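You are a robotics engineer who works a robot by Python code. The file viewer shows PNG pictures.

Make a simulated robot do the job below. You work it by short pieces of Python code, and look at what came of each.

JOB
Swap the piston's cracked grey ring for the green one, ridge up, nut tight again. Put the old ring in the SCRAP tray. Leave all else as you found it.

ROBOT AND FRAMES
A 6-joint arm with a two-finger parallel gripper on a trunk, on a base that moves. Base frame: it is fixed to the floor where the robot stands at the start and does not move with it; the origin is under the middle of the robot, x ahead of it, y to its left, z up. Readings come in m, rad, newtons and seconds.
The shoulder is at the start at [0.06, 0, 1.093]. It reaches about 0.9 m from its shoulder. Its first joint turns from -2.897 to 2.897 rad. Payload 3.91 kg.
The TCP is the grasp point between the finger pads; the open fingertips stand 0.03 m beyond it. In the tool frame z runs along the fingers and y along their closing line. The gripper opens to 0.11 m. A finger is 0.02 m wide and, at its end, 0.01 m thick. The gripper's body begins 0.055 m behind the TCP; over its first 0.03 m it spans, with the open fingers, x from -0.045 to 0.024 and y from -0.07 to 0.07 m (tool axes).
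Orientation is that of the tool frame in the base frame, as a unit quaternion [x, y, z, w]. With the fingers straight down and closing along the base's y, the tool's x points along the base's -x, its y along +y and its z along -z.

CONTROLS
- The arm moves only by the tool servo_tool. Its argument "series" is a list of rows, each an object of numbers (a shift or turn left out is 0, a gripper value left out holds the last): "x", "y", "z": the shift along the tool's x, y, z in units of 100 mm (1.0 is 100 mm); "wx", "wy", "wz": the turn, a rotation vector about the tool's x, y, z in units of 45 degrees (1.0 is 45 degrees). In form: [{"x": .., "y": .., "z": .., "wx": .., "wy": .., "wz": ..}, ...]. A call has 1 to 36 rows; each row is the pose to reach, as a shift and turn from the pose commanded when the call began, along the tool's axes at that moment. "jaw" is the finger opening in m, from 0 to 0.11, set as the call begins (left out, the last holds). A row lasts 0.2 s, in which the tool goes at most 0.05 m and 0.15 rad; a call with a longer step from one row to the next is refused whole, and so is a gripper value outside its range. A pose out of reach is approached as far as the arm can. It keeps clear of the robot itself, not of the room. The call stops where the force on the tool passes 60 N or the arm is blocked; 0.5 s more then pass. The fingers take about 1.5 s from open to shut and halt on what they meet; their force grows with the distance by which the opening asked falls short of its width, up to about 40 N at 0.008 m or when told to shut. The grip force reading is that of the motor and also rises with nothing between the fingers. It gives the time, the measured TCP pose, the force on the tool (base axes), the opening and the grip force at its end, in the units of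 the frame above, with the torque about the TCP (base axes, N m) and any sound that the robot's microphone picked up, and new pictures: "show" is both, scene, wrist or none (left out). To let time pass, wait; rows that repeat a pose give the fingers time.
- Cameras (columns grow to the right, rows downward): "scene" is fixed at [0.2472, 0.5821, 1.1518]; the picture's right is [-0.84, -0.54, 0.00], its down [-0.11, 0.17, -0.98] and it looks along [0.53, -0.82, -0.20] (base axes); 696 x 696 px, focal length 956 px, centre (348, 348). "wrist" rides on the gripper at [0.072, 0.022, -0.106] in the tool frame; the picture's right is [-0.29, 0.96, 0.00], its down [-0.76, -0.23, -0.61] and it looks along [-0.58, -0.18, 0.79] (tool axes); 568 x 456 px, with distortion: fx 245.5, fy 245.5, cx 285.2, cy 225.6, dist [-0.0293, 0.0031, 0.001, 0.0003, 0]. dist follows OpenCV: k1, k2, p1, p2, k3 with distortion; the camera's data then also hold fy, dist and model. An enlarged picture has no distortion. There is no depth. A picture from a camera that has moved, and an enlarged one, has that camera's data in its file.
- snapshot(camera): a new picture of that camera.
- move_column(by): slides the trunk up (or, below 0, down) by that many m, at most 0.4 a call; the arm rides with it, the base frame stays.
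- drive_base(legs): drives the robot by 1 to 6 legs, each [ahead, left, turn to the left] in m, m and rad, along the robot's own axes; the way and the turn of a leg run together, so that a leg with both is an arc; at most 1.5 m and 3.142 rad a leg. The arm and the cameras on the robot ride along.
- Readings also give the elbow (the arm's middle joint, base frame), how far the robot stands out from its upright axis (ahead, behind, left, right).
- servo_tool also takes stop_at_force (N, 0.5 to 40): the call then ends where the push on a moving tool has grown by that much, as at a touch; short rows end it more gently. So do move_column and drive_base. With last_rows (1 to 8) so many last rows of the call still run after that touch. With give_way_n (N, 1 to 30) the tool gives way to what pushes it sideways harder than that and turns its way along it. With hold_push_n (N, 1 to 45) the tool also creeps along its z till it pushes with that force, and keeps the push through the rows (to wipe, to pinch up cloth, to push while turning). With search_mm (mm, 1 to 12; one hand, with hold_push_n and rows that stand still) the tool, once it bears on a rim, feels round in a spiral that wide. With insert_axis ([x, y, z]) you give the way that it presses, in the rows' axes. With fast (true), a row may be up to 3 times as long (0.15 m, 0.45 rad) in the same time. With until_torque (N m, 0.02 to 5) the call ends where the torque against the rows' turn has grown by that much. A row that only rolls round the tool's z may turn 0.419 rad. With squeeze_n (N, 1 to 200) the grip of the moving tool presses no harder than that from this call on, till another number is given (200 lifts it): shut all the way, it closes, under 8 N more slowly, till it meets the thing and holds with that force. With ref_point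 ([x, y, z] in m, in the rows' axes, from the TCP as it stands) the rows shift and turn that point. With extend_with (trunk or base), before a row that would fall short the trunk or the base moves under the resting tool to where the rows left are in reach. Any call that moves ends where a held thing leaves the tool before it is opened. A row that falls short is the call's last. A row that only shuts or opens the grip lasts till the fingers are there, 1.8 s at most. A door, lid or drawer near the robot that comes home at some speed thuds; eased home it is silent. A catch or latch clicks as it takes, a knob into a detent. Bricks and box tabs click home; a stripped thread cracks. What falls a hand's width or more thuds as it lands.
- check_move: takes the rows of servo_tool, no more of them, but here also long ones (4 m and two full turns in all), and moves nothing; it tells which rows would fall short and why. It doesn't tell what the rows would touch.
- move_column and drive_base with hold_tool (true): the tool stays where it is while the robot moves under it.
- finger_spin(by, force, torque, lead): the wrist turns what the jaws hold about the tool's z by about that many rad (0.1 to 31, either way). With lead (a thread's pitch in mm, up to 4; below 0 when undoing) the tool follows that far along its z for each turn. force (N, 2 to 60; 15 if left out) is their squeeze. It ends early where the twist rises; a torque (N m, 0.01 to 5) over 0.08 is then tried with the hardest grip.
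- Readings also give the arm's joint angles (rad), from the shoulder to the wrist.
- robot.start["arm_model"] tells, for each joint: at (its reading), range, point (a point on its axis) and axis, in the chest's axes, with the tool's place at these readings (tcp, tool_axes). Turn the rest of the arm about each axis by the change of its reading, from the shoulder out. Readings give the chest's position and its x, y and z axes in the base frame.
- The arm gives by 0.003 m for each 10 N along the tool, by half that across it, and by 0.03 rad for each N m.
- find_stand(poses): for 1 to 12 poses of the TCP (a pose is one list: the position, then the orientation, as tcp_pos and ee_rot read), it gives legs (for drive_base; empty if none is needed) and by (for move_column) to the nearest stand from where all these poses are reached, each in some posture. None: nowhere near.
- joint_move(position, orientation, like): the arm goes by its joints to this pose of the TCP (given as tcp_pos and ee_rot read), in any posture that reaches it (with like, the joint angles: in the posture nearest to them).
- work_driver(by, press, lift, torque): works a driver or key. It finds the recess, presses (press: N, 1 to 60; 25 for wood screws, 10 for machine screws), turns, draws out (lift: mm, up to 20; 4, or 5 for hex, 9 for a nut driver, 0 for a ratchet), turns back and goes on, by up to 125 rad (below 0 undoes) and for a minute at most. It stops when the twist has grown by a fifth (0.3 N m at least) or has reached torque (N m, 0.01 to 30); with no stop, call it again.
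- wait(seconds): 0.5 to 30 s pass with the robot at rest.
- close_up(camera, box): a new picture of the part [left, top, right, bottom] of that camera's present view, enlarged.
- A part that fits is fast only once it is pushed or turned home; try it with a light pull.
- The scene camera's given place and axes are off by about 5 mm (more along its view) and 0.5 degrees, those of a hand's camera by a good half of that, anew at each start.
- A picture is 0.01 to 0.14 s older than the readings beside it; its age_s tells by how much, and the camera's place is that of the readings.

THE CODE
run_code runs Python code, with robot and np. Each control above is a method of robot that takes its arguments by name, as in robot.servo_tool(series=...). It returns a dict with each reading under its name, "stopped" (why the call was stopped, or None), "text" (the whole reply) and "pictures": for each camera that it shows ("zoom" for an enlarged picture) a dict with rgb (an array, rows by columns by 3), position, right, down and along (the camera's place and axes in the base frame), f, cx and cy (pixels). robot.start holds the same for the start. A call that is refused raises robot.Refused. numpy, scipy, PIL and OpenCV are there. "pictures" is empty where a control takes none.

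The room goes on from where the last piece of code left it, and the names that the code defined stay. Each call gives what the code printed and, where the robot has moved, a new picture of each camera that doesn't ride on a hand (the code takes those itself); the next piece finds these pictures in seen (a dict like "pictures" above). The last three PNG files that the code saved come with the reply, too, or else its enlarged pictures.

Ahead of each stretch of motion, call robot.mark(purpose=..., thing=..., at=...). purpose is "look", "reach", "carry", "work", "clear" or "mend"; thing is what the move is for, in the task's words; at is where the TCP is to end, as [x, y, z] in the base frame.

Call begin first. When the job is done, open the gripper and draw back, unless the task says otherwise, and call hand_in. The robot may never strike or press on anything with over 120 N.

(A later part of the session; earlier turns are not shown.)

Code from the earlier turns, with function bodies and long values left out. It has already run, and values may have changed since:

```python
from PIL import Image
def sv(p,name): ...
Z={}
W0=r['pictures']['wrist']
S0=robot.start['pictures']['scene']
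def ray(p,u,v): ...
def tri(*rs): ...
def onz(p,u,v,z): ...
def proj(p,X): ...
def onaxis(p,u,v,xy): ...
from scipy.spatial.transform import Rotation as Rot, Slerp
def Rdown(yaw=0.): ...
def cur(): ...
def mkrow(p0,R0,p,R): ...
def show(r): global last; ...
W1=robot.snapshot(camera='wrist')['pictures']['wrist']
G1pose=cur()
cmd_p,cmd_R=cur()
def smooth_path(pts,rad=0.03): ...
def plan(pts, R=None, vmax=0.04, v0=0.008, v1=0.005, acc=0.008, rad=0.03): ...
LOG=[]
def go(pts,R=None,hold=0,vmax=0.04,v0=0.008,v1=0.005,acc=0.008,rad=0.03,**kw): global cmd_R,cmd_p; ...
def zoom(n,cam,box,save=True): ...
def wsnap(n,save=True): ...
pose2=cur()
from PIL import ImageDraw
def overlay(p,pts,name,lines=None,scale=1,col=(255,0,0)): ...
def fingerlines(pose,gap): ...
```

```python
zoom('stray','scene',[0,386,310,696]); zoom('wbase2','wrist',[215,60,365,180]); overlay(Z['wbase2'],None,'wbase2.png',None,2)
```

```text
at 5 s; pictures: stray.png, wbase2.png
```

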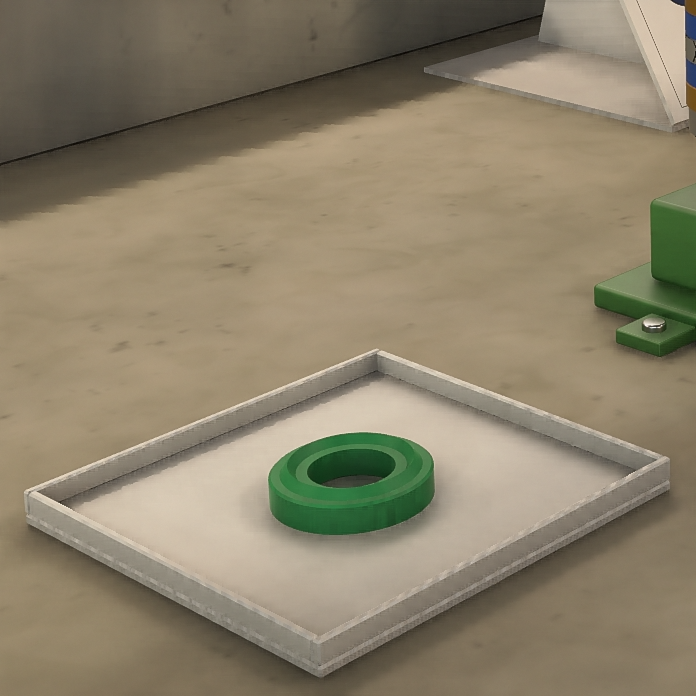

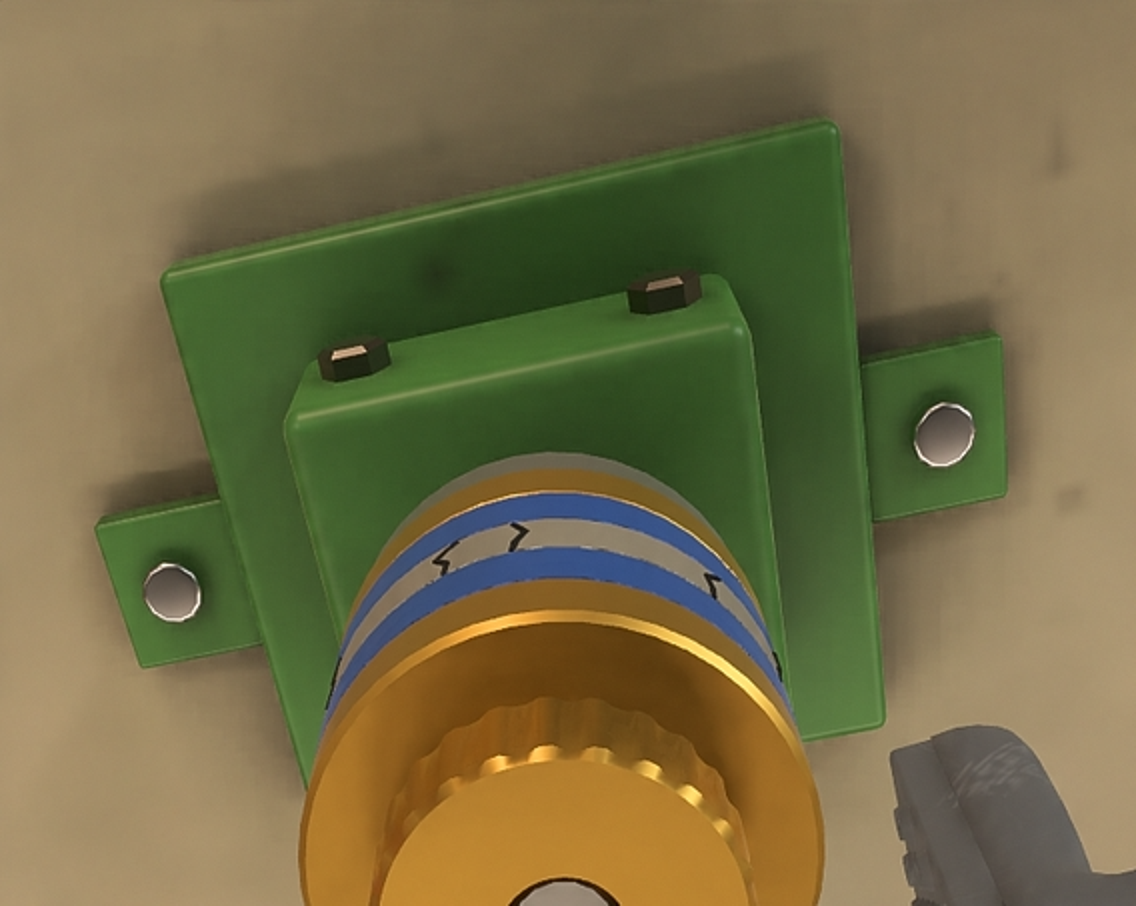

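```python
from scipy.optimize import least_squares
pose0=(np.array(robot.start['tcp_pos']),Rot.from_quat(robot.start['ee_rot']))
POSES={0:pose0,1:G1pose,2:pose2}
Z['W1']=W1;Z['S0']=S0;Z['W0']=W0
PIC={'wscrap':0,'wring':0,'W0':0,'W1':1,'w2':2,'wz2':2,'wf2':2,'wring2':2,'wscrap2':2,'wtray2':2,'wbase2':2}
OBS={
'nut':[('s2',345,368.5),('wf2',565/2,415/2)],
'bolt':[('piston',203,611),('wbase2',944/2,435/2)],
'bolt2':[('wbase2',172/2,592/2)],
'plA':[('piston',361,632),('wbase2',833/2,124/2)],
'plB':[('piston',578,527),('wbase2',163/2,276/2)],
'plC':[('piston',116,559),('wbase2',884/2,724/2)],
'blkA':[('piston',361,478),('wbase2',743/2,325/2)],
'blkB':[('piston',497,419),('wbase2',287/2,422/2)],
'ring':[('ring',342,299.5),('wring',462,253),('wring2',293,240)],
'scA':[('scrap',434,367),('wscrap',495,213),('wscrap2',265,44)],
'scB':[('scrap',645,261),('wscrap',60,278)],
'scC':[('scrap',35,284),('wscrap2',469,402),('W1',343,231)],
'scD':[('scrap',269,193),('wscrap2',206,449),('W1',269,242.5)],
'scAb':[('scrap',430,498),('wscrap',473,143),('wscrap2',329,37)],
'scCb':[('scrap',35,404),('wscrap2',499,362)],
'l1':[('scrap',468,374),('wscrap',428,207)],
'l2':[('scrap',620,296),('wscrap',119,255)],
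'trA':[('stray',377,349),('wtray2',84,422)],
'trB':[('stray',26,492),('wtray2',478,355)],
'trC':[('stray',669,458),('wring',292,90)],
}
del OBS['bolt2']
# finger corners: (picture, pose, gap, side y, side x, u, v)
FING=[('wf2',2,.0603,1,1,826/2,266/2),('wf2',2,.0603,-1,1,253/2,428/2),('wf2',2,.0603,-1,-1,321/2,573/2),
('s2',2,.0603,1,1,330,309),('s2',2,.0603,-1,-1,427,242),('s2',2,.0603,-1,1,517,253),
('g1',1,.1098,-1,-1,371,564),('g1',1,.1098,-1,1,489,570),('g1',1,.1098,1,1,283,627),
('W1',1,.1098,1,1,376.5,148),('W1',1,.1098,-1,1,201.5,196.5),('W1',1,.1098,-1,-1,215,218.5)]
def corr(p,cal,pose=None,dp=None):
    q=dict(p)
    if pose is None:
        Rm=Rot.from_rotvec(cal[3:6]); q['position']=np.array(p['position'])+cal[:3]
    else:
        Rm=Rot.from_rotvec(pose[1].apply(cal[9:12])); q['position']=np.array(p['position'])+pose[1].apply(cal[6:9])
        if dp is not None:
            Rd=Rot.from_rotvec(dp[3:]); q['position']=pose[0]+dp[:3]+Rd.apply(q['position']-pose[0]); Rm=Rd*Rm
    for k in('right','down','along'): q[k]=Rm.apply(np.array(p[k]))
    return q
def bundle(verbose=True):
    names=list(OBS); pk=list(POSES)
    x0=np.r_[np.zeros(15+6*len(pk)),np.concatenate([tri(*[ray(Z[a],u,v) for a,u,v in OBS[n]])[0] for n in names])]
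    def res(x,pr=False):
        cal=x[:12];fg=x[12:15];dps={k:x[15+6*i:21+6*i] for i,k in enumerate(pk)};X=x[15+6*len(pk):].reshape(-1,3)
        out=list(cal/np.r_[[.006]*3,[.008]*3,[.003]*3,[.005]*3])+list(fg/.0005)
        for k in pk: out+=list(dps[k]/np.r_[[.0005]*3,[.0015]*3])
        cams={}
        def cam(a):
            if a not in cams: cams[a]=corr(Z[a],cal,POSES[PIC[a]],dps[PIC[a]]) if a in PIC else corr(Z[a],cal)
            return cams[a]
        def sg(a): return Z[a]['f']*(0.0016 if a in PIC else 0.0005)
        for n,Xi in zip(names,X):
            for a,u,v in OBS[n]:
                e=(proj(cam(a),Xi)[0]-[u,v])/sg(a);out+=list(e)
                if pr and abs(e).max()>1.3: print(n,a,e.round(1))
        for a,k,g,sy,sx,u,v in FING:
            p,R=POSES[k];Xi=p+dps[k][:3]+(Rot.from_rotvec(dps[k][3:])*R).apply([sx*(.01+fg[0]),sy*(g/2+fg[1]),.03+fg[2]])
            e=(proj(cam(a),Xi)[0]-[u,v])/sg(a);out+=list(e)
            if pr and abs(e).max()>1.3: print('F',a,sy,sx,e.round(1))
        return np.array(out)
    s=least_squares(res,x0,loss='soft_l1',x_scale=0.001); res(s.x,verbose)
    C=np.linalg.inv(s.jac.T@s.jac);sd=np.sqrt(np.diag(C))
    o=15+6*len(pk)
    print('cal',s.x[:12].round(4),'fg',s.x[12:15].round(4)); 
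    for i,k in enumerate(pk): print('dp',k,s.x[15+6*i:21+6*i].round(4))
    PT={n:s.x[o+3*i:o+3*i+3] for i,n in enumerate(names)}
    for i,n in enumerate(names): print(n,PT[n].round(4),(sd[o+3*i:o+3*i+3]*1000).round(1))
    return s.x[:12],PT,{k:s.x[15+6*i:21+6*i] for i,k in enumerate(pk)}
CAL,PT,DP=bundle()
print('plate centre',(PT['plB']+PT['plC'])/2)
```

```text
scC W1 [0.5 1.4]
trC wring [0.3 8.8]
F wf2 1 1 [ 0.2 -2.8]
F wf2 -1 1 [-0.9 -3.5]
F wf2 -1 -1 [-0.3 -2.8]
F W1 1 1 [-0.3  7. ]
F W1 -1 1 [1.2 5.5]
F W1 -1 -1 [1.5 8.1]
cal [ 0.0006  0.0005  0.0018  0.0009 -0.0031  0.0033  0.0019 -0.0014 -0.0003
  0.0038 -0.0069 -0.0005] fg [-0.0002  0.0007  0.    ]
dp 0 [ 0.      0.0001  0.0001  0.0008 -0.0002 -0.    ]
dp 1 [ 0.0001 -0.      0.0001  0.0002 -0.0065  0.0003]
dp 2 [-0.0002 -0.0001 -0.0002 -0.0008  0.0023 -0.0004]
nut [ 0.7189 -0.1196  0.9676] [0.8 0.6 0.9]
bolt [ 0.725  -0.0587  0.8284] [1.1 0.9 1.1]
plA [ 0.6798 -0.0673  0.8295] [1.  0.9 1.1]
plB [ 0.6703 -0.1645  0.8295] [1.  0.9 1.1]
plC [ 0.7676 -0.0756  0.8287] [1.2 0.9 1.2]
blkA [ 0.6934 -0.0867  0.8635] [1.  0.8 1. ]
blkB [ 0.6876 -0.1481  0.8633] [0.9 0.8 1. ]
ring [0.7276 0.1066 0.8333] [1.2 1.1 1.3]
scA [ 0.6009 -0.2729  0.8597] [0.9 0.8 1. ]
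scB [ 0.5875 -0.411   0.8597] [1.2 1.2 1.1]
scC [ 0.7399 -0.2875  0.8586] [1.1 1.1 1.3]
scD [ 0.7256 -0.4249  0.8594] [1.2 1.5 1.3]
scAb [ 0.6007 -0.273   0.8208] [1.  0.9 1.1]
scCb [ 0.7389 -0.2864  0.8203] [1.2 1.3 1.4]
l1 [ 0.5982 -0.2925  0.8529] [1. 1. 1.]
l2 [ 0.5885 -0.3916  0.853 ] [1.2 1.2 1.1]
trA [0.7939 0.0244 0.8308] [1.3 1.  1.3]
trB [0.8089 0.1729 0.8309] [1.5 1.3 1.5]
trC [0.6485 0.0366 0.8289] [1.2 1.1 1.2]
plate centre [ 0.71896676 -0.1200019   0.82909359]
at 5 s; pictures: none, as the robot has not moved
```

```python
for a,k in PIC.items():
    p,R=POSES[k]; print(a,R.inv().apply(Z[a]['position']-p).round(4),R.inv().apply(Z[a]['along']).round(4),R.inv().apply(Z[a]['right']).round(4))
r=robot.snapshot(camera='wrist'); print(r['text'],[k for k in r]); print(r['pictures']['wrist']['position'],Z['w2']['position'])
```

```text
wscrap [ 0.0715  0.022  -0.106 ] [-0.5819 -0.1775  0.7936] [-0.2891  0.9573  0.0021]
wring [ 0.0715  0.022  -0.106 ] [-0.5819 -0.1775  0.7936] [-0.2891  0.9573  0.0021]
W0 [ 0.0715  0.022  -0.106 ] [-0.5819 -0.1775  0.7936] [-0.2891  0.9573  0.0021]
W1 [ 0.0725  0.0224 -0.1061] [-0.5823 -0.1765  0.7936] [-2.899e-01  9.571e-01  3.000e-04]
w2 [ 0.0699  0.0215 -0.1072] [-0.5804 -0.1746  0.7955] [-2.887e-01  9.573e-01 -6.000e-04]
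wz2 [ 0.0699  0.0215 -0.1072] [-0.5804 -0.1746  0.7955] [-2.887e-01  9.573e-01 -6.000e-04]
wf2 [ 0.0699  0.0215 -0.1072] [-0.5804 -0.1746  0.7955] [-2.887e-01  9.573e-01 -6.000e-04]
wring2 [ 0.0699  0.0215 -0.1072] [-0.5804 -0.1746  0.7955] [-2.887e-01  9.573e-01 -6.000e-04]
wscrap2 [ 0.0699  0.0215 -0.1072] [-0.5804 -0.1746  0.7955] [-2.887e-01  9.573e-01 -6.000e-04]
wtray2 [ 0.0699  0.0215 -0.1072] [-0.5804 -0.1746  0.7955] [-2.887e-01  9.573e-01 -6.000e-04]
wbase2 [ 0.0699  0.0215 -0.1072] [-0.5804 -0.1746  0.7955] [-2.887e-01  9.573e-01 -6.000e-04]
taken ['stopped', 'text', 'taken', 'pictures']
[ 0.64   -0.0973  1.1234] [ 0.64   -0.0973  1.1234]
at 5 s; pictures: none, as the robot has not moved
```

```python
def camR(p): return Rot.from_matrix(np.c_[p['right'],p['down'],p['along']])
T_c=pose0[1].inv().apply(W0['position']-pose0[0]); R_c=pose0[1].inv()*camR(W0)
def poseof(p):
    R=camR(p)*R_c.inv(); return np.array(p['position'])-R.apply(T_c),R
POSES={0:pose0,1:poseof(W1),2:poseof(Z['w2'])}
for k,(p,R) in POSES.items(): print(k,p.round(4),(R*Rdown().inv()).as_rotvec().round(4))
del OBS['trC']
CAL,PT,DP=bundle()
print('plate centre',(PT['plB']+PT['plC'])/2)
```

```text
0 [ 0.3944 -0.3227  1.0961] [0.002 0.    0.   ]
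1 [ 0.5124 -0.3252  1.0951] [ 0.0018  0.0014 -0.0068]
2 [ 0.7115 -0.1186  1.0173] [0.0055 0.     0.0024]
F W1 -1 -1 [0.6 1.5]
cal [ 0.0019  0.0023  0.0037  0.0028 -0.0044  0.0012  0.0015 -0.0015 -0.0015
  0.0012 -0.0067  0.0005] fg [-0.0003  0.0008  0.0001]
dp 0 [-0.0002  0.0001 -0.0001  0.0003  0.0007  0.0003]
dp 1 [ 0.0009  0.      0.0003  0.0002 -0.0035  0.0004]
dp 2 [-0.0003 -0.0002 -0.0002 -0.0003  0.0005 -0.0007]
nut [ 0.7194 -0.1194  0.9684] [0.8 0.6 0.9]
bolt [ 0.7259 -0.058   0.8293] [1.  0.9 1.2]
plA [ 0.6806 -0.0666  0.8304] [1.  0.9 1.1]
plB [ 0.671  -0.1638  0.8302] [1.  0.8 1.1]
plC [ 0.7685 -0.075   0.8297] [1.1 0.9 1.2]
blkA [ 0.6941 -0.0862  0.8643] [0.9 0.8 1.1]
blkB [ 0.6882 -0.1475  0.8641] [0.9 0.8 1.1]
ring [0.7287 0.1076 0.8346] [1.1 1.2 1.3]
scA [ 0.6013 -0.2723  0.8601] [0.9 0.8 1. ]
scB [ 0.5876 -0.4106  0.8598] [1.2 1.2 1.2]
scC [ 0.7402 -0.287   0.8593] [1.1 1.1 1.2]
scD [ 0.7257 -0.4243  0.8598] [1.2 1.4 1.3]
scAb [ 0.6011 -0.2724  0.8211] [1.  0.9 1.1]
scCb [ 0.7393 -0.2859  0.8209] [1.2 1.3 1.4]
l1 [ 0.5986 -0.292   0.8532] [1.1 1.  1. ]
l2 [ 0.5887 -0.3912  0.8532] [1.2 1.2 1.1]
trA [0.795  0.0251 0.832 ] [1.2 1.1 1.3]
trB [0.8103 0.1738 0.8325] [1.4 1.4 1.5]
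plate centre [ 0.71973507 -0.11939267  0.82990473]
at 5 s; pictures: none, as the robot has not moved
```

```python
AX=np.array([0.7195,-0.1194])
cmd_p=np.array([0.7112,-0.1188,1.0169]); cmd_R=Rot.from_rotvec([0.004,-0.0005,0.002])*Rdown()
robot.mark(purpose='reach',thing='nut',at=[0.7195,-0.1194,0.9885])
r=go([[*AX,1.003],[*AX,0.9885]],R=Rdown(),jaw=0.048,vmax=0.012,v0=0.005,v1=0.003,acc=0.004,rad=0.01)
def look(k,sbox=[277,330,393,446],wbox=[215,110,365,230]):
    zoom(f's{k}','scene',sbox); p=zoom(f'wz{k}','wrist',wbox,False)
    POSES_all[k]=poseof(p); pp,R=POSES_all[k]
    print('pose from picture',pp.round(4),(R*Rdown().inv()).as_rotvec().round(4))
    overlay(p,None,f'wz{k}.png',None,2)
POSES_all=dict(POSES)
look(3)
def circ(c,r,n=60,R=None):
    t=np.linspace(0,2*np.pi,n);P=np.c_[r*np.cos(t),r*np.sin(t),0*t]
    return np.array(c)+(P if R is None else R.apply(P))
L=fingerlines(POSES_all[3],0.048)+[circ(PT['nut'],0.0063),circ(PT['nut'],0.0188)]
overlay(corr(Z['s3'],CAL),None,'s3.png',L); overlay(corr(Z['wz3'],CAL,POSES_all[3]),None,'wz3.png',L,2)
```

```text
{'stopped': None, 'clock': 6.1, 'tcp_pos': [0.7206, -0.119, 0.9866], 'ee_rot': [-0.001, 1.0, -0.003, 0.001], 'wrist_force': [-0.1, 0.0, -0.5], 'torque': [0.0, -0.01, 0.04], 'finger_gap': 0.0484, 'grip_force': 0.0}
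rows 4 meas-cmd mm [ 1.1  0.4 -1.9] rot [-0.006 -0.002  0.002]
pose from picture [ 0.7211 -0.1199  0.9868] [-0.0021 -0.0006  0.0018]
at 6 s; pictures: scene, s3.png, wz3.png
```

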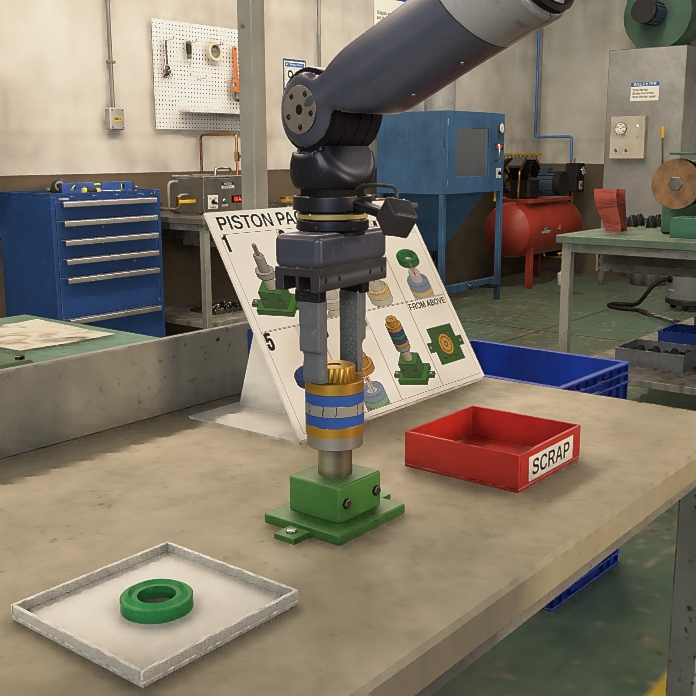

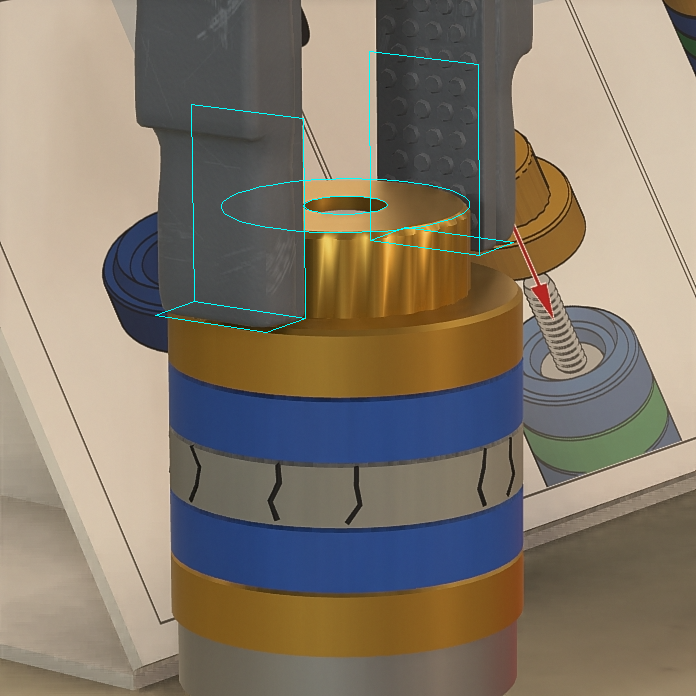

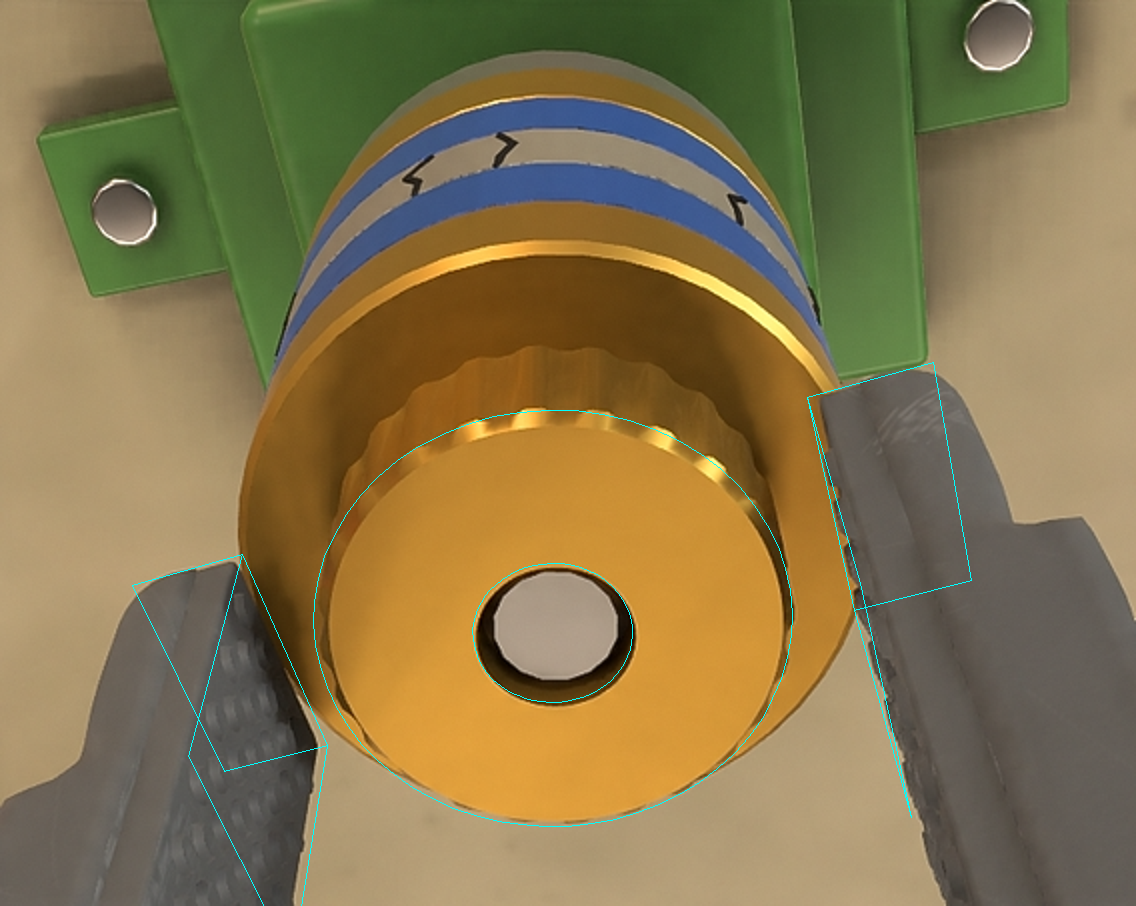

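```python
cmd_p=np.array([0.7210,-0.1199,0.9867]); cmd_R=Rot.from_rotvec([-0.004,-0.001,0.0])*Rdown()
r=go([[*AX,0.988]],R=Rdown(),jaw=0.043)
robot.mark(purpose='work',thing='nut',at=[0.7195,-0.1194,0.9905])
r=robot.finger_spin(by=-6.28,force=30,torque=1.5,lead=-2.5); last=r; print(r['text'])
look(4)
```

```text
{'stopped': None, 'clock': 6.8, 'tcp_pos': [0.7192, -0.1202, 0.9881], 'ee_rot': [-0.001, 1.0, -0.003, 0.0], 'wrist_force': [-0.3, 0.2, -0.1], 'torque': [-0.01, 0.02, 0.0], 'finger_gap': 0.0428, 'grip_force': 0.1}
rows 1 meas-cmd mm [-0.3 -0.8  0.1] rot [-0.006  0.     0.002]
clock: 25.0
tcp_pos: [0.7196, -0.1194, 0.9925]
ee_rot: [0.002, 1.0, 0.0, 0.0]
wrist_force: [0.2, 0.2, 0.1]
mean force: [-0.04, 0.46, -1.74]
torque: [0.0, 0.0, -0.01]
finger_gap: 0.0569
grip_force: 0.0
joint angles: [0.213, 0.846, 0.0, 1.122, 0.0, 1.171, -0.215]
elbow: [0.426, -0.0532, 1.3545]
trunk travel left (down, up): [-0.533, 0.057]
robot x, y, heading: [0.1233, -0.0007, -0.003]
stands out: [0.647, 0.296, 0.296, 0.296]
chest position: [0.121, -0.0006, 1.0922]
chest axes: [[1.0, -0.0053, -0.0011], [0.0053, 1.0, -0.0002], [0.0011, 0.0001, 1.0]]
fingers rolled: -6.283
strokes: 4
pose from picture [ 0.7195 -0.1202  0.9935] [ 0.002   0.0005 -0.0039]
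at 25 s; pictures: scene, s4.png, wz4.png
```

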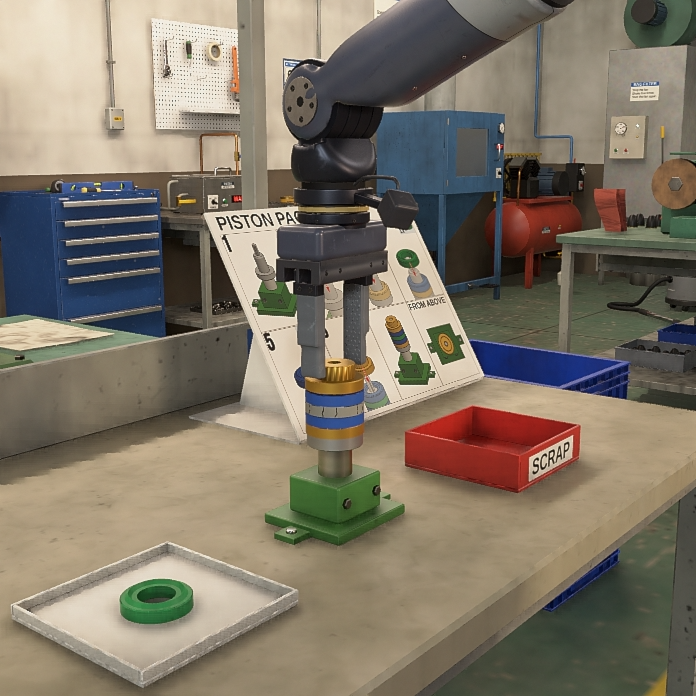

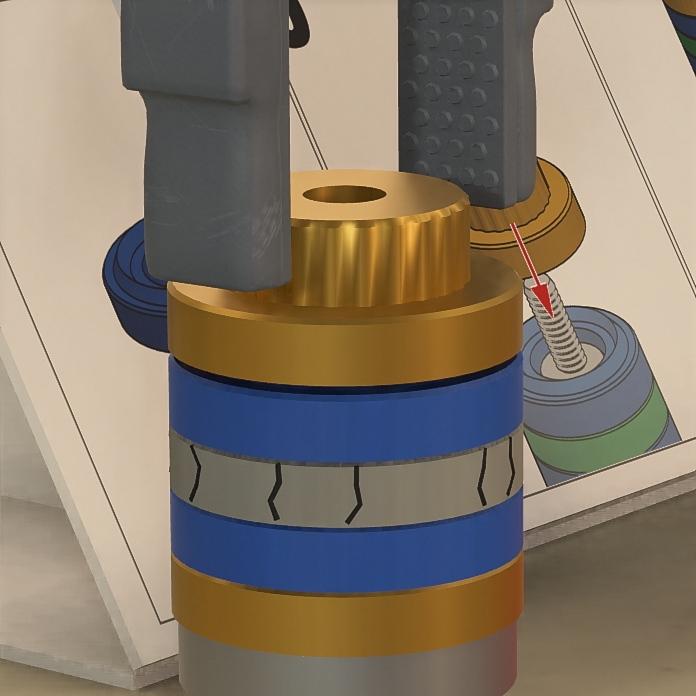

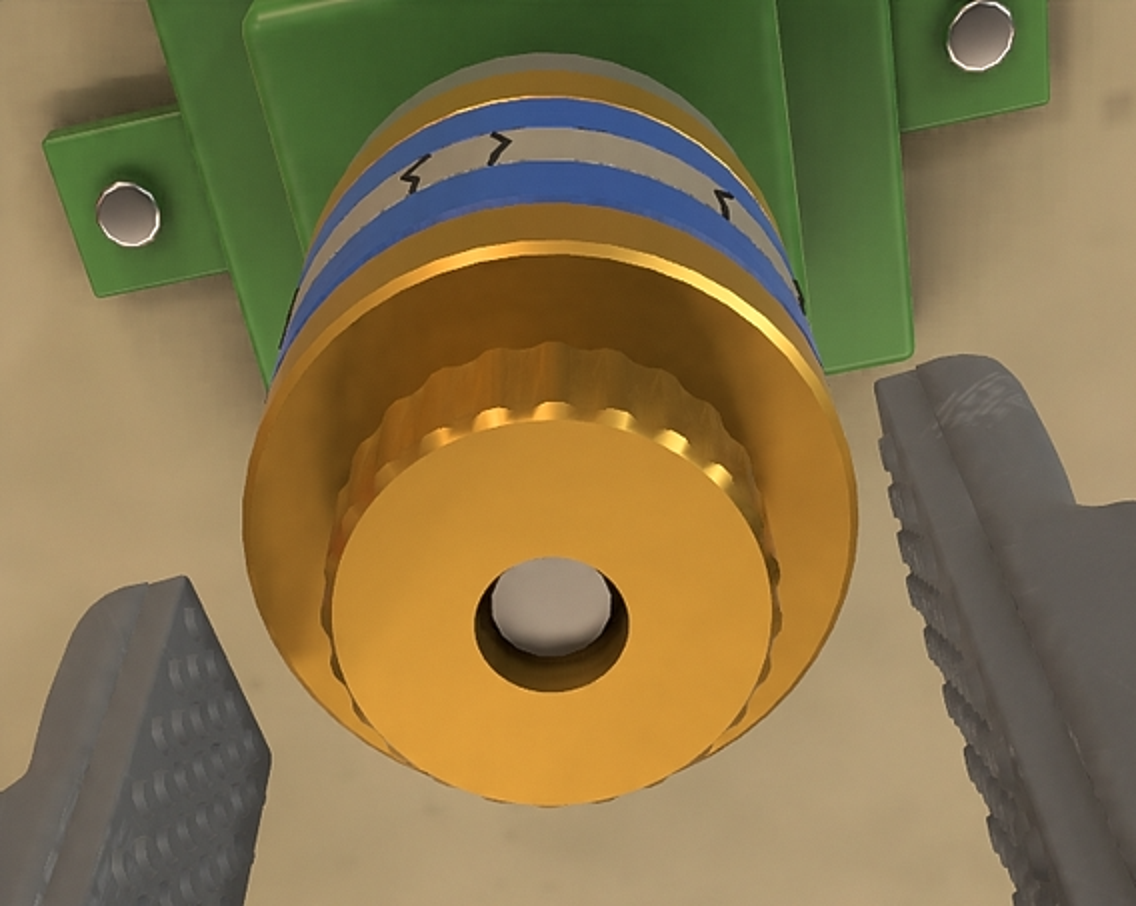

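```python
cmd_p=np.array([*AX,0.993]); cmd_R=Rdown()
robot.mark(purpose='work',thing='nut',at=[0.7195,-0.1194,0.995])
r=go([[*AX,0.9895]],jaw=0.045)
r=robot.finger_spin(by=-12.57,force=20,lead=-1.75); last=r; print(r['text'])
look(5)
```

```text
{'stopped': None, 'clock': 25.8, 'tcp_pos': [0.7187, -0.1183, 0.9903], 'ee_rot': [0.002, 1.0, 0.0, 0.0], 'wrist_force': [-0.4, 0.8, 0.8], 'torque': [0.02, -0.02, 0.0], 'finger_gap': 0.0451, 'grip_force': 0.1}
rows 1 meas-cmd mm [-0.8  1.1  0.8] rot [ 0.     0.    -0.004]
clock: 57.0
tcp_pos: [0.7197, -0.12, 0.9945]
ee_rot: [-0.003, 1.0, -0.002, 0.007]
wrist_force: [0.2, 0.2, -1.0]
mean force: [0.41, -0.32, -1.4]
torque: [0.02, -0.01, 0.02]
finger_gap: 0.0571
grip_force: 0.0
joint angles: [0.215, 0.841, 0.0, 1.127, 0.002, 1.157, -0.225]
elbow: [0.4234, -0.0574, 1.3589]
trunk travel left (down, up): [-0.533, 0.057]
robot x, y, heading: [0.1233, -0.0007, -0.003]
stands out: [0.645, 0.296, 0.296, 0.296]
chest position: [0.1211, -0.0006, 1.0922]
chest axes: [[1.0, -0.0052, -0.0011], [0.0052, 1.0, -0.0001], [0.0011, 0.0001, 1.0]]
fingers rolled: -12.566
strokes: 6
pose from picture [ 0.7196 -0.1208  0.9938] [ 0.002  -0.0136  0.0041]
at 57 s; pictures: scene, s5.png, wz5.png
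```

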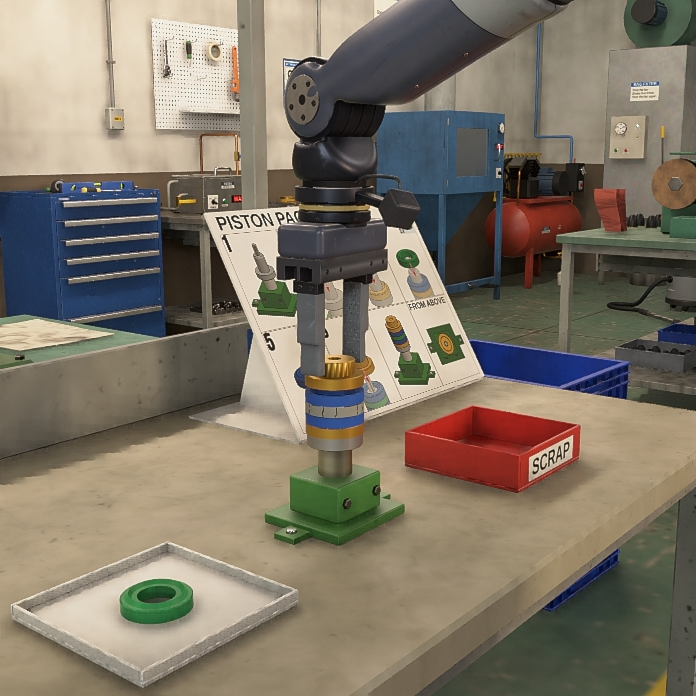

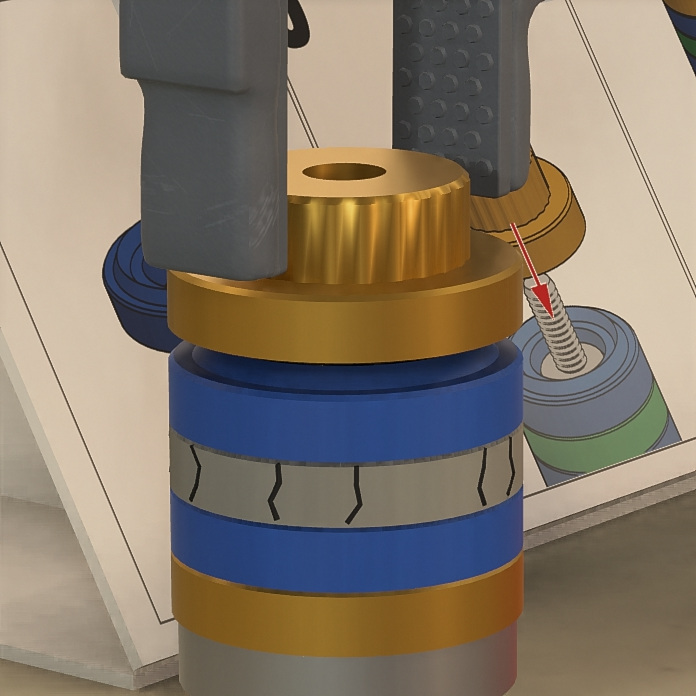

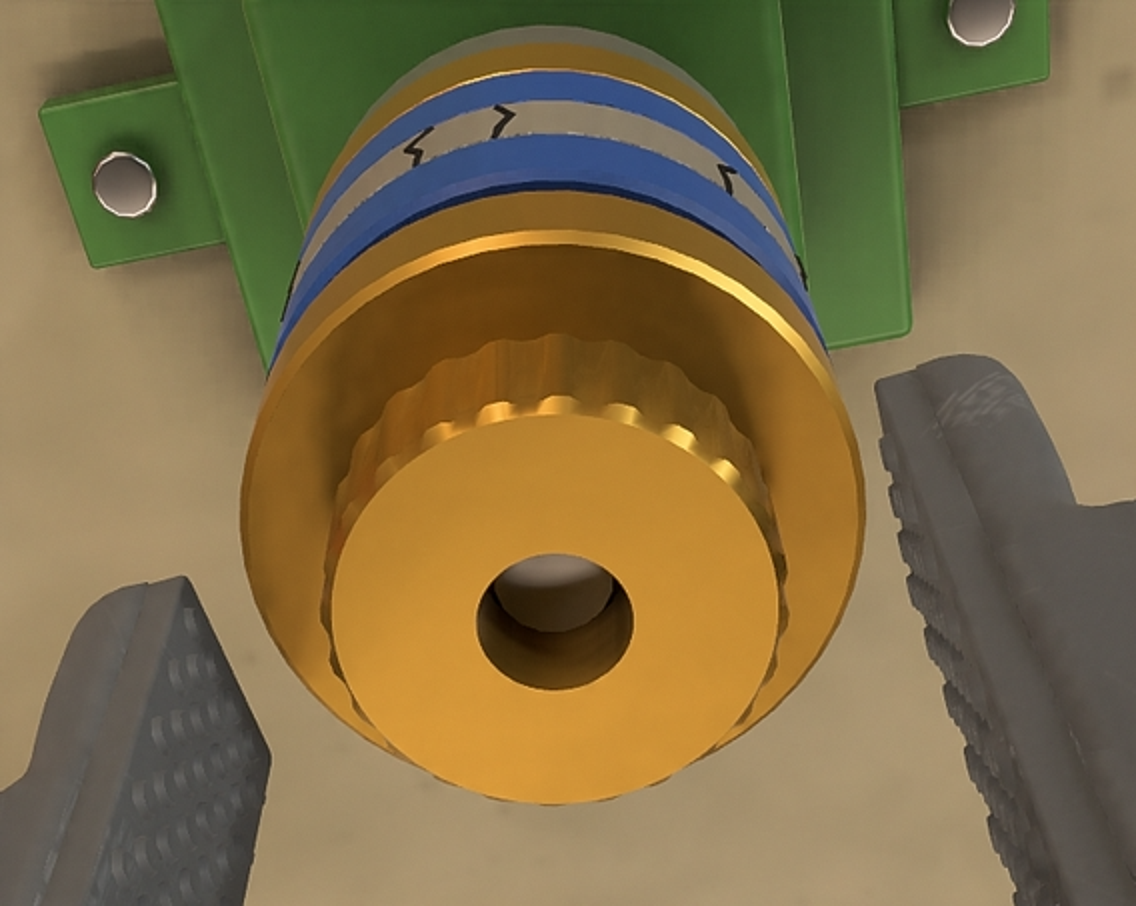

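```python
cmd_p=np.array([0.7196,-0.1199,0.9943]); cmd_R=Rot.from_rotvec([0,-0.010,0.003])*Rdown()
robot.mark(purpose='work',thing='nut',at=[0.7195,-0.1194,1.003])
r=go([[*AX,0.9938]],R=Rdown(),jaw=0.045)
r=robot.finger_spin(by=-31,force=20,lead=-1.75); last=r; print(r['text'])
look(6,sbox=[277,320,393,436])
```

```text
{'stopped': None, 'clock': 57.8, 'tcp_pos': [0.7201, -0.1196, 0.9924], 'ee_rot': [-0.001, 1.0, 0.0, 0.0], 'wrist_force': [-0.3, 0.1, 0.0], 'torque': [0.01, 0.02, 0.03], 'finger_gap': 0.0449, 'grip_force': 0.1}
rows 1 meas-cmd mm [ 0.6 -0.2 -1.4] rot [0.    0.    0.002]
clock: 87.0
tcp_pos: [0.72, -0.1203, 1.0012]
ee_rot: [0.939, -0.343, -0.005, 0.001]
wrist_force: [0.2, -1.3, -2.5]
torque: [-0.02, 0.02, 0.0]
finger_gap: 0.0372
grip_force: 19.2
joint angles: [0.215, 0.845, 0.0, 1.101, 0.0, 1.203, -2.66]
elbow: [0.4249, -0.0547, 1.3563]
trunk travel left (down, up): [-0.533, 0.057]
robot x, y, heading: [0.1233, -0.0007, -0.003]
stands out: [0.664, 0.296, 0.296, 0.296]
chest position: [0.1212, -0.0006, 1.0921]
chest axes: [[1.0, -0.0052, -0.0012], [0.0052, 1.0, -0.0001], [0.0012, 0.0001, 1.0]]
fingers rolled: -11.868
strokes: 5
stopped: it has come off its thread and is still held
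pose from picture [ 0.7221 -0.1202  1.0007] [0.0115 0.0046 2.4402]
at 87 s; pictures: scene, s6.png, wz6.png
```

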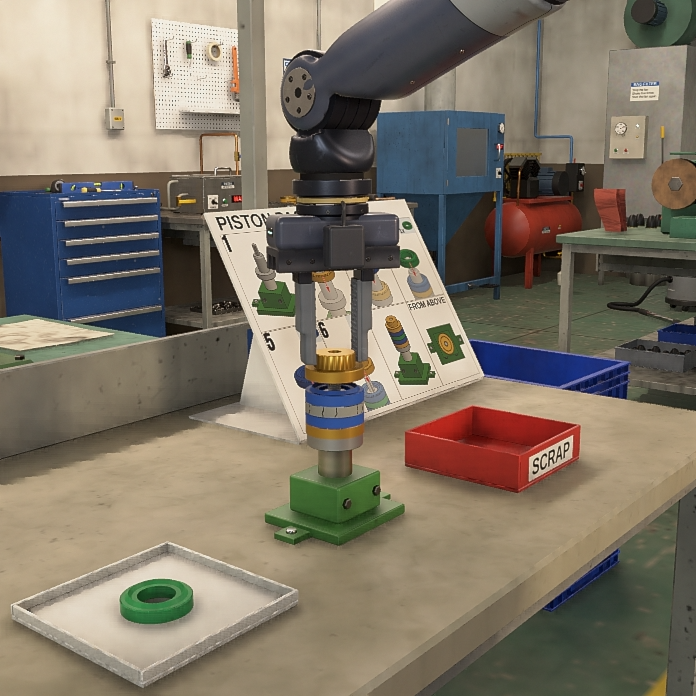

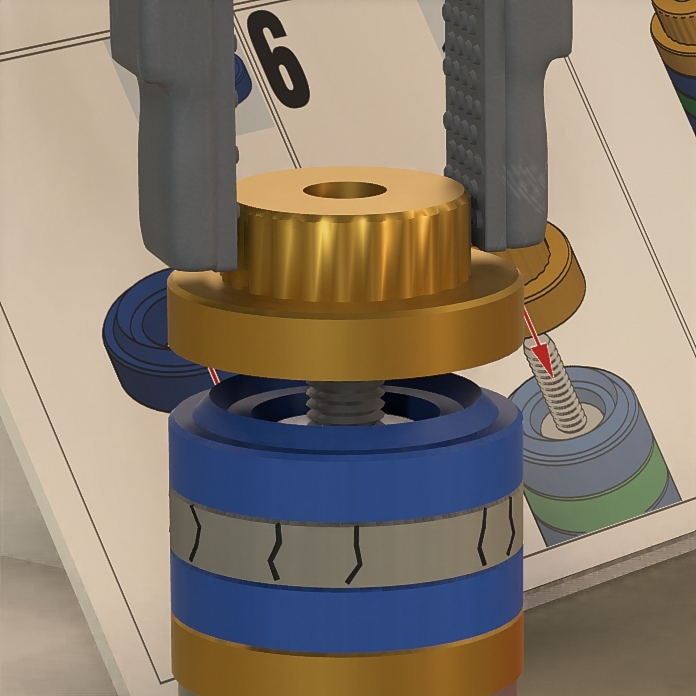

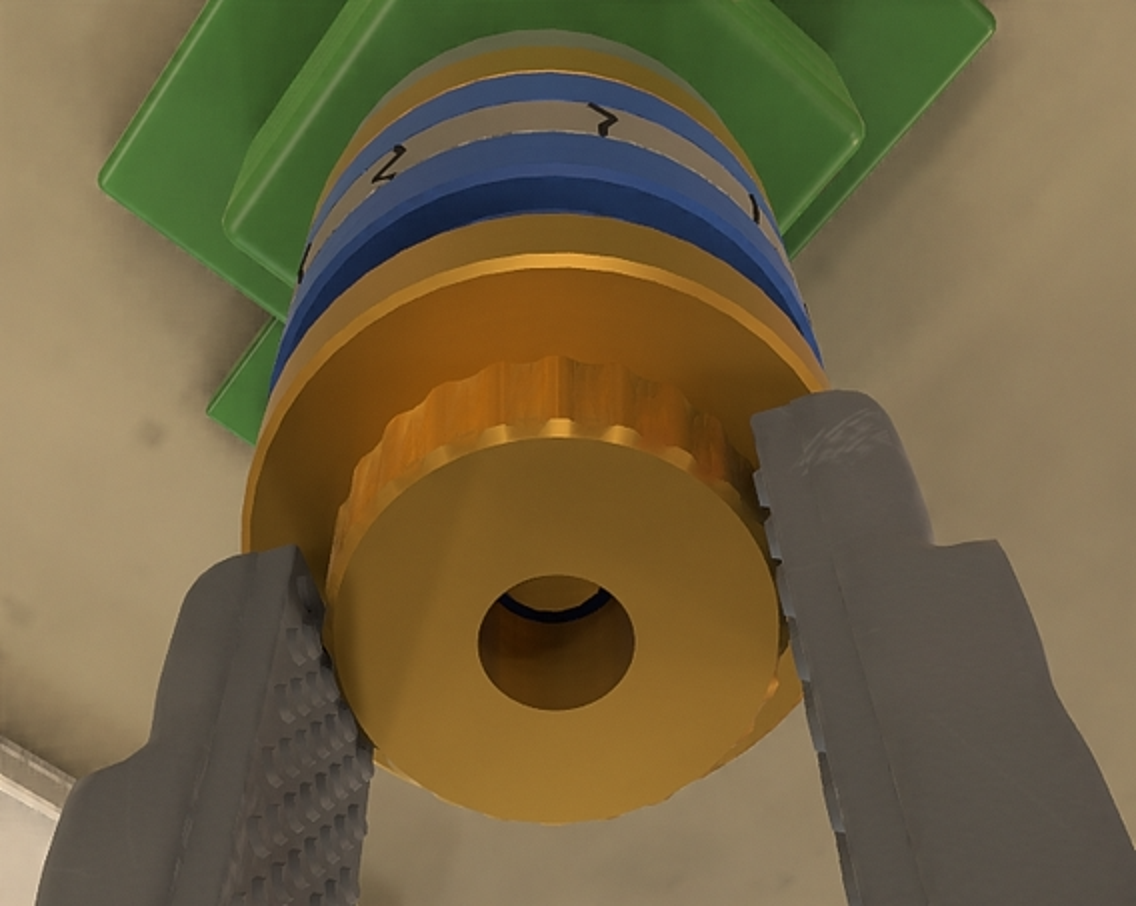

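```python
def tilt(R):
    z=R.apply([0,0,1]); return np.array([z[1],-z[0],0.])
pm,Rm=cur(); print(tilt(Rm),tilt(POSES_all[6][1]))
cmd_p=np.array([0.7200,-0.1198,1.0013]); cmd_R=Rot.from_rotvec(0.6*tilt(Rm))*Rdown(2.441)
NUT=np.array([0.598,-0.175])
def plan2(pts,R,u0,u1,n,rad=0.03,prof=None):
    # n rows along a rounded path; the turn runs between row fractions u0 and u1
    P=smooth_path([cmd_p]+list(pts),rad); s=np.r_[0,np.cumsum(np.linalg.norm(np.diff(P,axis=0),axis=1))]
    sl=Slerp([0,1],Rot.concatenate([cmd_R,R])); rows=[];PP=[]
    g=np.linspace(0,1,200); w=np.minimum(1,np.minimum(g,1-g)/0.12+1e-3); W=np.cumsum(w);W=(W-W[0])/(W[-1]-W[0])
    for i in range(1,n+1):
        u=i/n; si=s[-1]*(0.25*u+0.75*u*u*(3-2*u))
        p=[np.interp(si,s,P[:,k]) for k in range(3)];PP.append(p)
        rows.append(mkrow(cmd_p,cmd_R,p,sl(float(np.interp(np.clip((u-u0)/(u1-u0),0,1),g,W)))))
    return rows,np.array(PP)
pts=[[0.7200,-0.1198,1.045],[*NUT,1.045],[*NUT,0.873]]
rows,PP=plan2(pts,Rdown(),0.1,1.0,22,rad=[0.025,0.07])
print(PP.round(3)); print(robot.check_move(series=rows)['text'])
robot.mark(purpose='carry',thing='nut',at=[*NUT,0.865])
r=robot.servo_tool(series=rows); show(r); print(r['text'])
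cmd_p,cmd_R=np.array(pts[-1]),Rdown()
zoom('s7','scene',[277,350,393,466]); zoom('s7n','scene',[400,440,540,580]); wsnap('w7')
```

```text
[0.00155294 0.01008209 0.        ] [-0.00027463  0.00953809  0.        ]
[[ 0.72  -0.12   1.006]
 [ 0.72  -0.12   1.014]
 [ 0.72  -0.12   1.024]
 [ 0.717 -0.121  1.035]
 [ 0.707 -0.126  1.044]
 [ 0.692 -0.132  1.045]
 [ 0.677 -0.139  1.045]
 [ 0.661 -0.147  1.045]
 [ 0.644 -0.154  1.044]
 [ 0.627 -0.162  1.038]
 [ 0.613 -0.168  1.027]
 [ 0.603 -0.173  1.01 ]
 [ 0.599 -0.175  0.991]
 [ 0.598 -0.175  0.972]
 [ 0.598 -0.175  0.954]
 [ 0.598 -0.175  0.937]
 [ 0.598 -0.175  0.922]
 [ 0.598 -0.175  0.908]
 [ 0.598 -0.175  0.896]
 [ 0.598 -0.175  0.886]
 [ 0.598 -0.175  0.878]
 [ 0.598 -0.175  0.873]]
every row is in reach
{'stopped': None, 'clock': 91.7, 'tcp_pos': [0.5967, -0.1755, 0.8732], 'ee_rot': [0.0, 1.0, 0.003, -0.001], 'wrist_force': [0.0, -0.4, -2.6], 'torque': [-0.01, -0.03, -0.03], 'finger_gap': 0.0369, 'grip_force': 39.0}
clock: 91.7
tcp_pos: [0.5967, -0.1755, 0.8732]
ee_rot: [0.0, 1.0, 0.003, -0.001]
wrist_force: [0.0, -0.4, -2.6]
torque: [-0.01, -0.03, -0.03]
finger_gap: 0.0369
grip_force: 39.0
joint angles: [0.396, 0.859, 0.0, 1.573, 0.007, 0.712, -0.407]
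elbow: [0.4162, -0.1001, 1.3567]
joints allow a turn about the tool's z of: [3.316, -2.618]
trunk travel left (down, up): [-0.533, 0.057]
robot x, y, heading: [0.1233, -0.0007, -0.003]
stands out: [0.536, 0.296, 0.296, 0.296]
chest position: [0.121, -0.0009, 1.0921]
chest axes: [[1.0, -0.0052, -0.001], [0.0052, 1.0, 0.0001], [0.001, -0.0001, 1.0]]
at 92 s; pictures: scene, s7.png, s7n.png, w7.png
```

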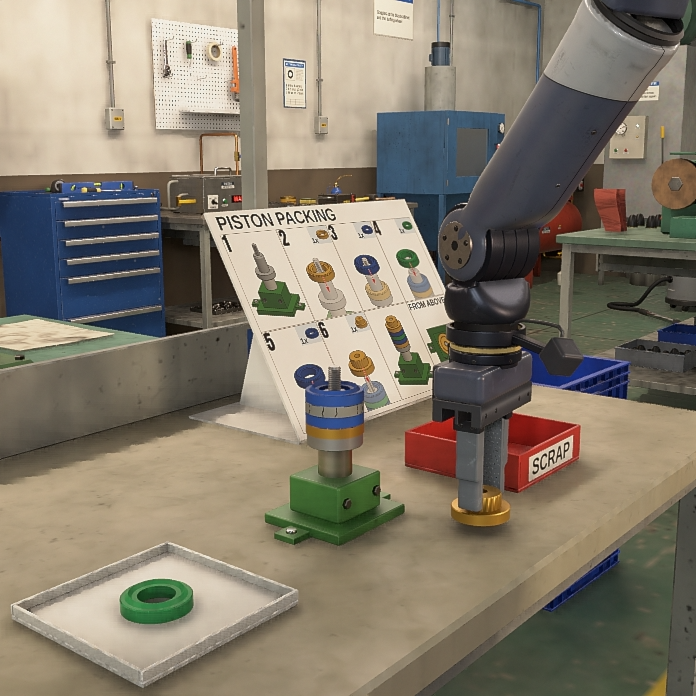

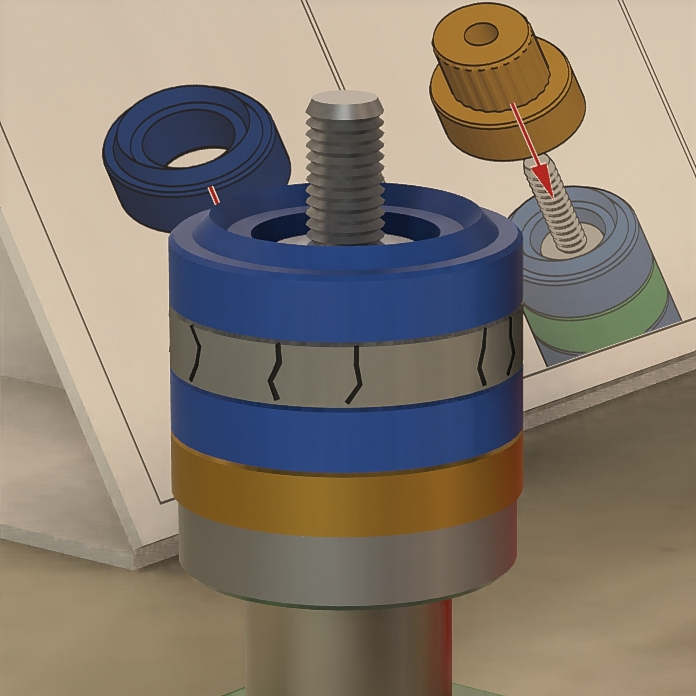

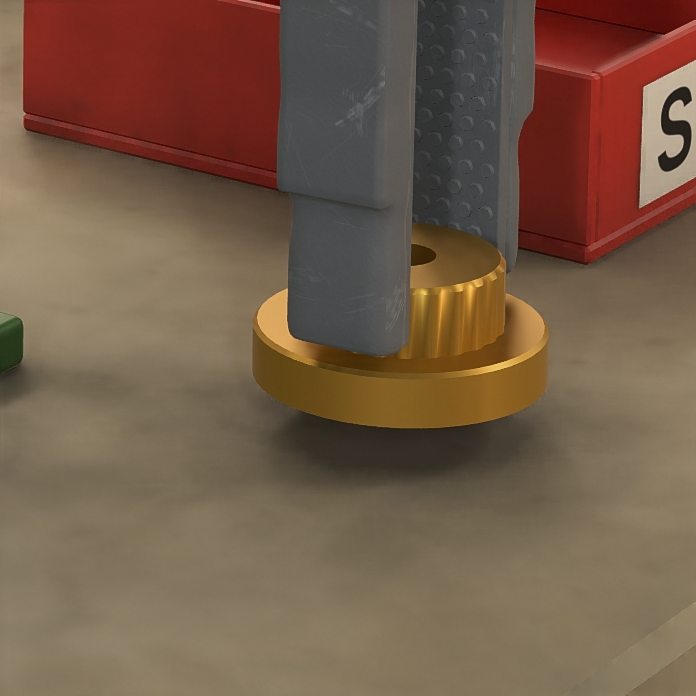

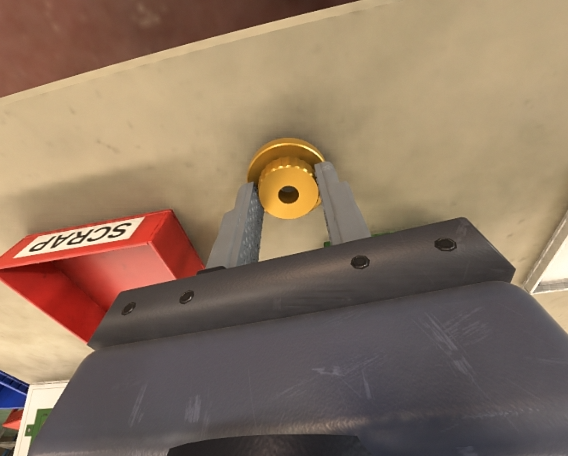

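```python
zoom('wz7','wrist',[215,110,365,230],False); POSES_all[7]=poseof(Z['wz7']); print(POSES_all[7][0],tilt(POSES_all[7][1]))
r=go([[*NUT,0.861]],vmax=0.0025,v0=0.0025,v1=0.002,stop_at_force=3)
sc=corr(Z['s7'],CAL)
o=sc['position'];dirn=(AX-o[:2]);dirn/=np.linalg.norm(dirn);fr=AX-dirn*0.0268
for v in [268,277,343,407,474,537]: print(v,onaxis(sc,346,v,fr)[0])
print('stud top',onaxis(sc,345,98,AX))
zoom('s8n','scene',[400,440,540,580]); zoom('wz8','wrist',[215,110,365,230]); POSES_all[8]=poseof(Z['wz8']); print(POSES_all[8][0],tilt(POSES_all[8][1]))
```

```text
[ 0.59594399 -0.17574198  0.87380952] [0.00447867 0.00051417 0.        ]
{'stopped': "stopped in row 5: the force on the tool changed by as much as was asked; the commanded pose now lies on the row's line, as far along as the tool got", 'clock': 93.3, 'tcp_pos': [0.5976, -0.1762, 0.8634], 'ee_rot': [-0.001, 1.0, 0.002, -0.001], 'wrist_force': [0.0, -0.8, -1.2], 'torque': [-0.01, -0.02, 0.02], 'finger_gap': 0.0369, 'grip_force': 38.9}
clock: 93.3
tcp_pos: [0.5976, -0.1762, 0.8634]
ee_rot: [-0.001, 1.0, 0.002, -0.001]
wrist_force: [0.0, -0.8, -1.2]
torque: [-0.01, -0.02, 0.02]
finger_gap: 0.0369
grip_force: 38.9
joint angles: [0.396, 0.883, 0.0, 1.569, 0.007, 0.693, -0.41]
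elbow: [0.4209, -0.1012, 1.3464]
joints allow a turn about the tool's z of: [3.316, -2.618]
trunk travel left (down, up): [-0.533, 0.057]
robot x, y, heading: [0.1233, -0.0007, -0.003]
stands out: [0.536, 0.296, 0.296, 0.296]
chest position: [0.1209, -0.0008, 1.0921]
chest axes: [[1.0, -0.0052, -0.0009], [0.0052, 1.0, 0.0], [0.0009, 0.0, 1.0]]
stopped in row 5: the force on the tool changed by as much as was asked; the commanded pose now lies on the row's line, as far along as the tool got
rows 5 meas-cmd mm [0. 0. 0.] rot [0. 0. 0.]
268 [ 0.7047 -0.097   0.9468]
277 [ 0.7047 -0.097   0.9454]
343 [ 0.7048 -0.097   0.9354]
407 [ 0.7049 -0.0969  0.9256]
474 [ 0.7049 -0.0969  0.9153]
537 [ 0.705  -0.0969  0.9056]
stud top (array([ 0.7196, -0.1193,  0.9664]), np.float64(0.8673264522564054))
[ 0.5967405  -0.17691773  0.86442191] [0.00691435 0.00102588 0.        ]
at 93 s; pictures: scene, s8n.png, wz8.png
```

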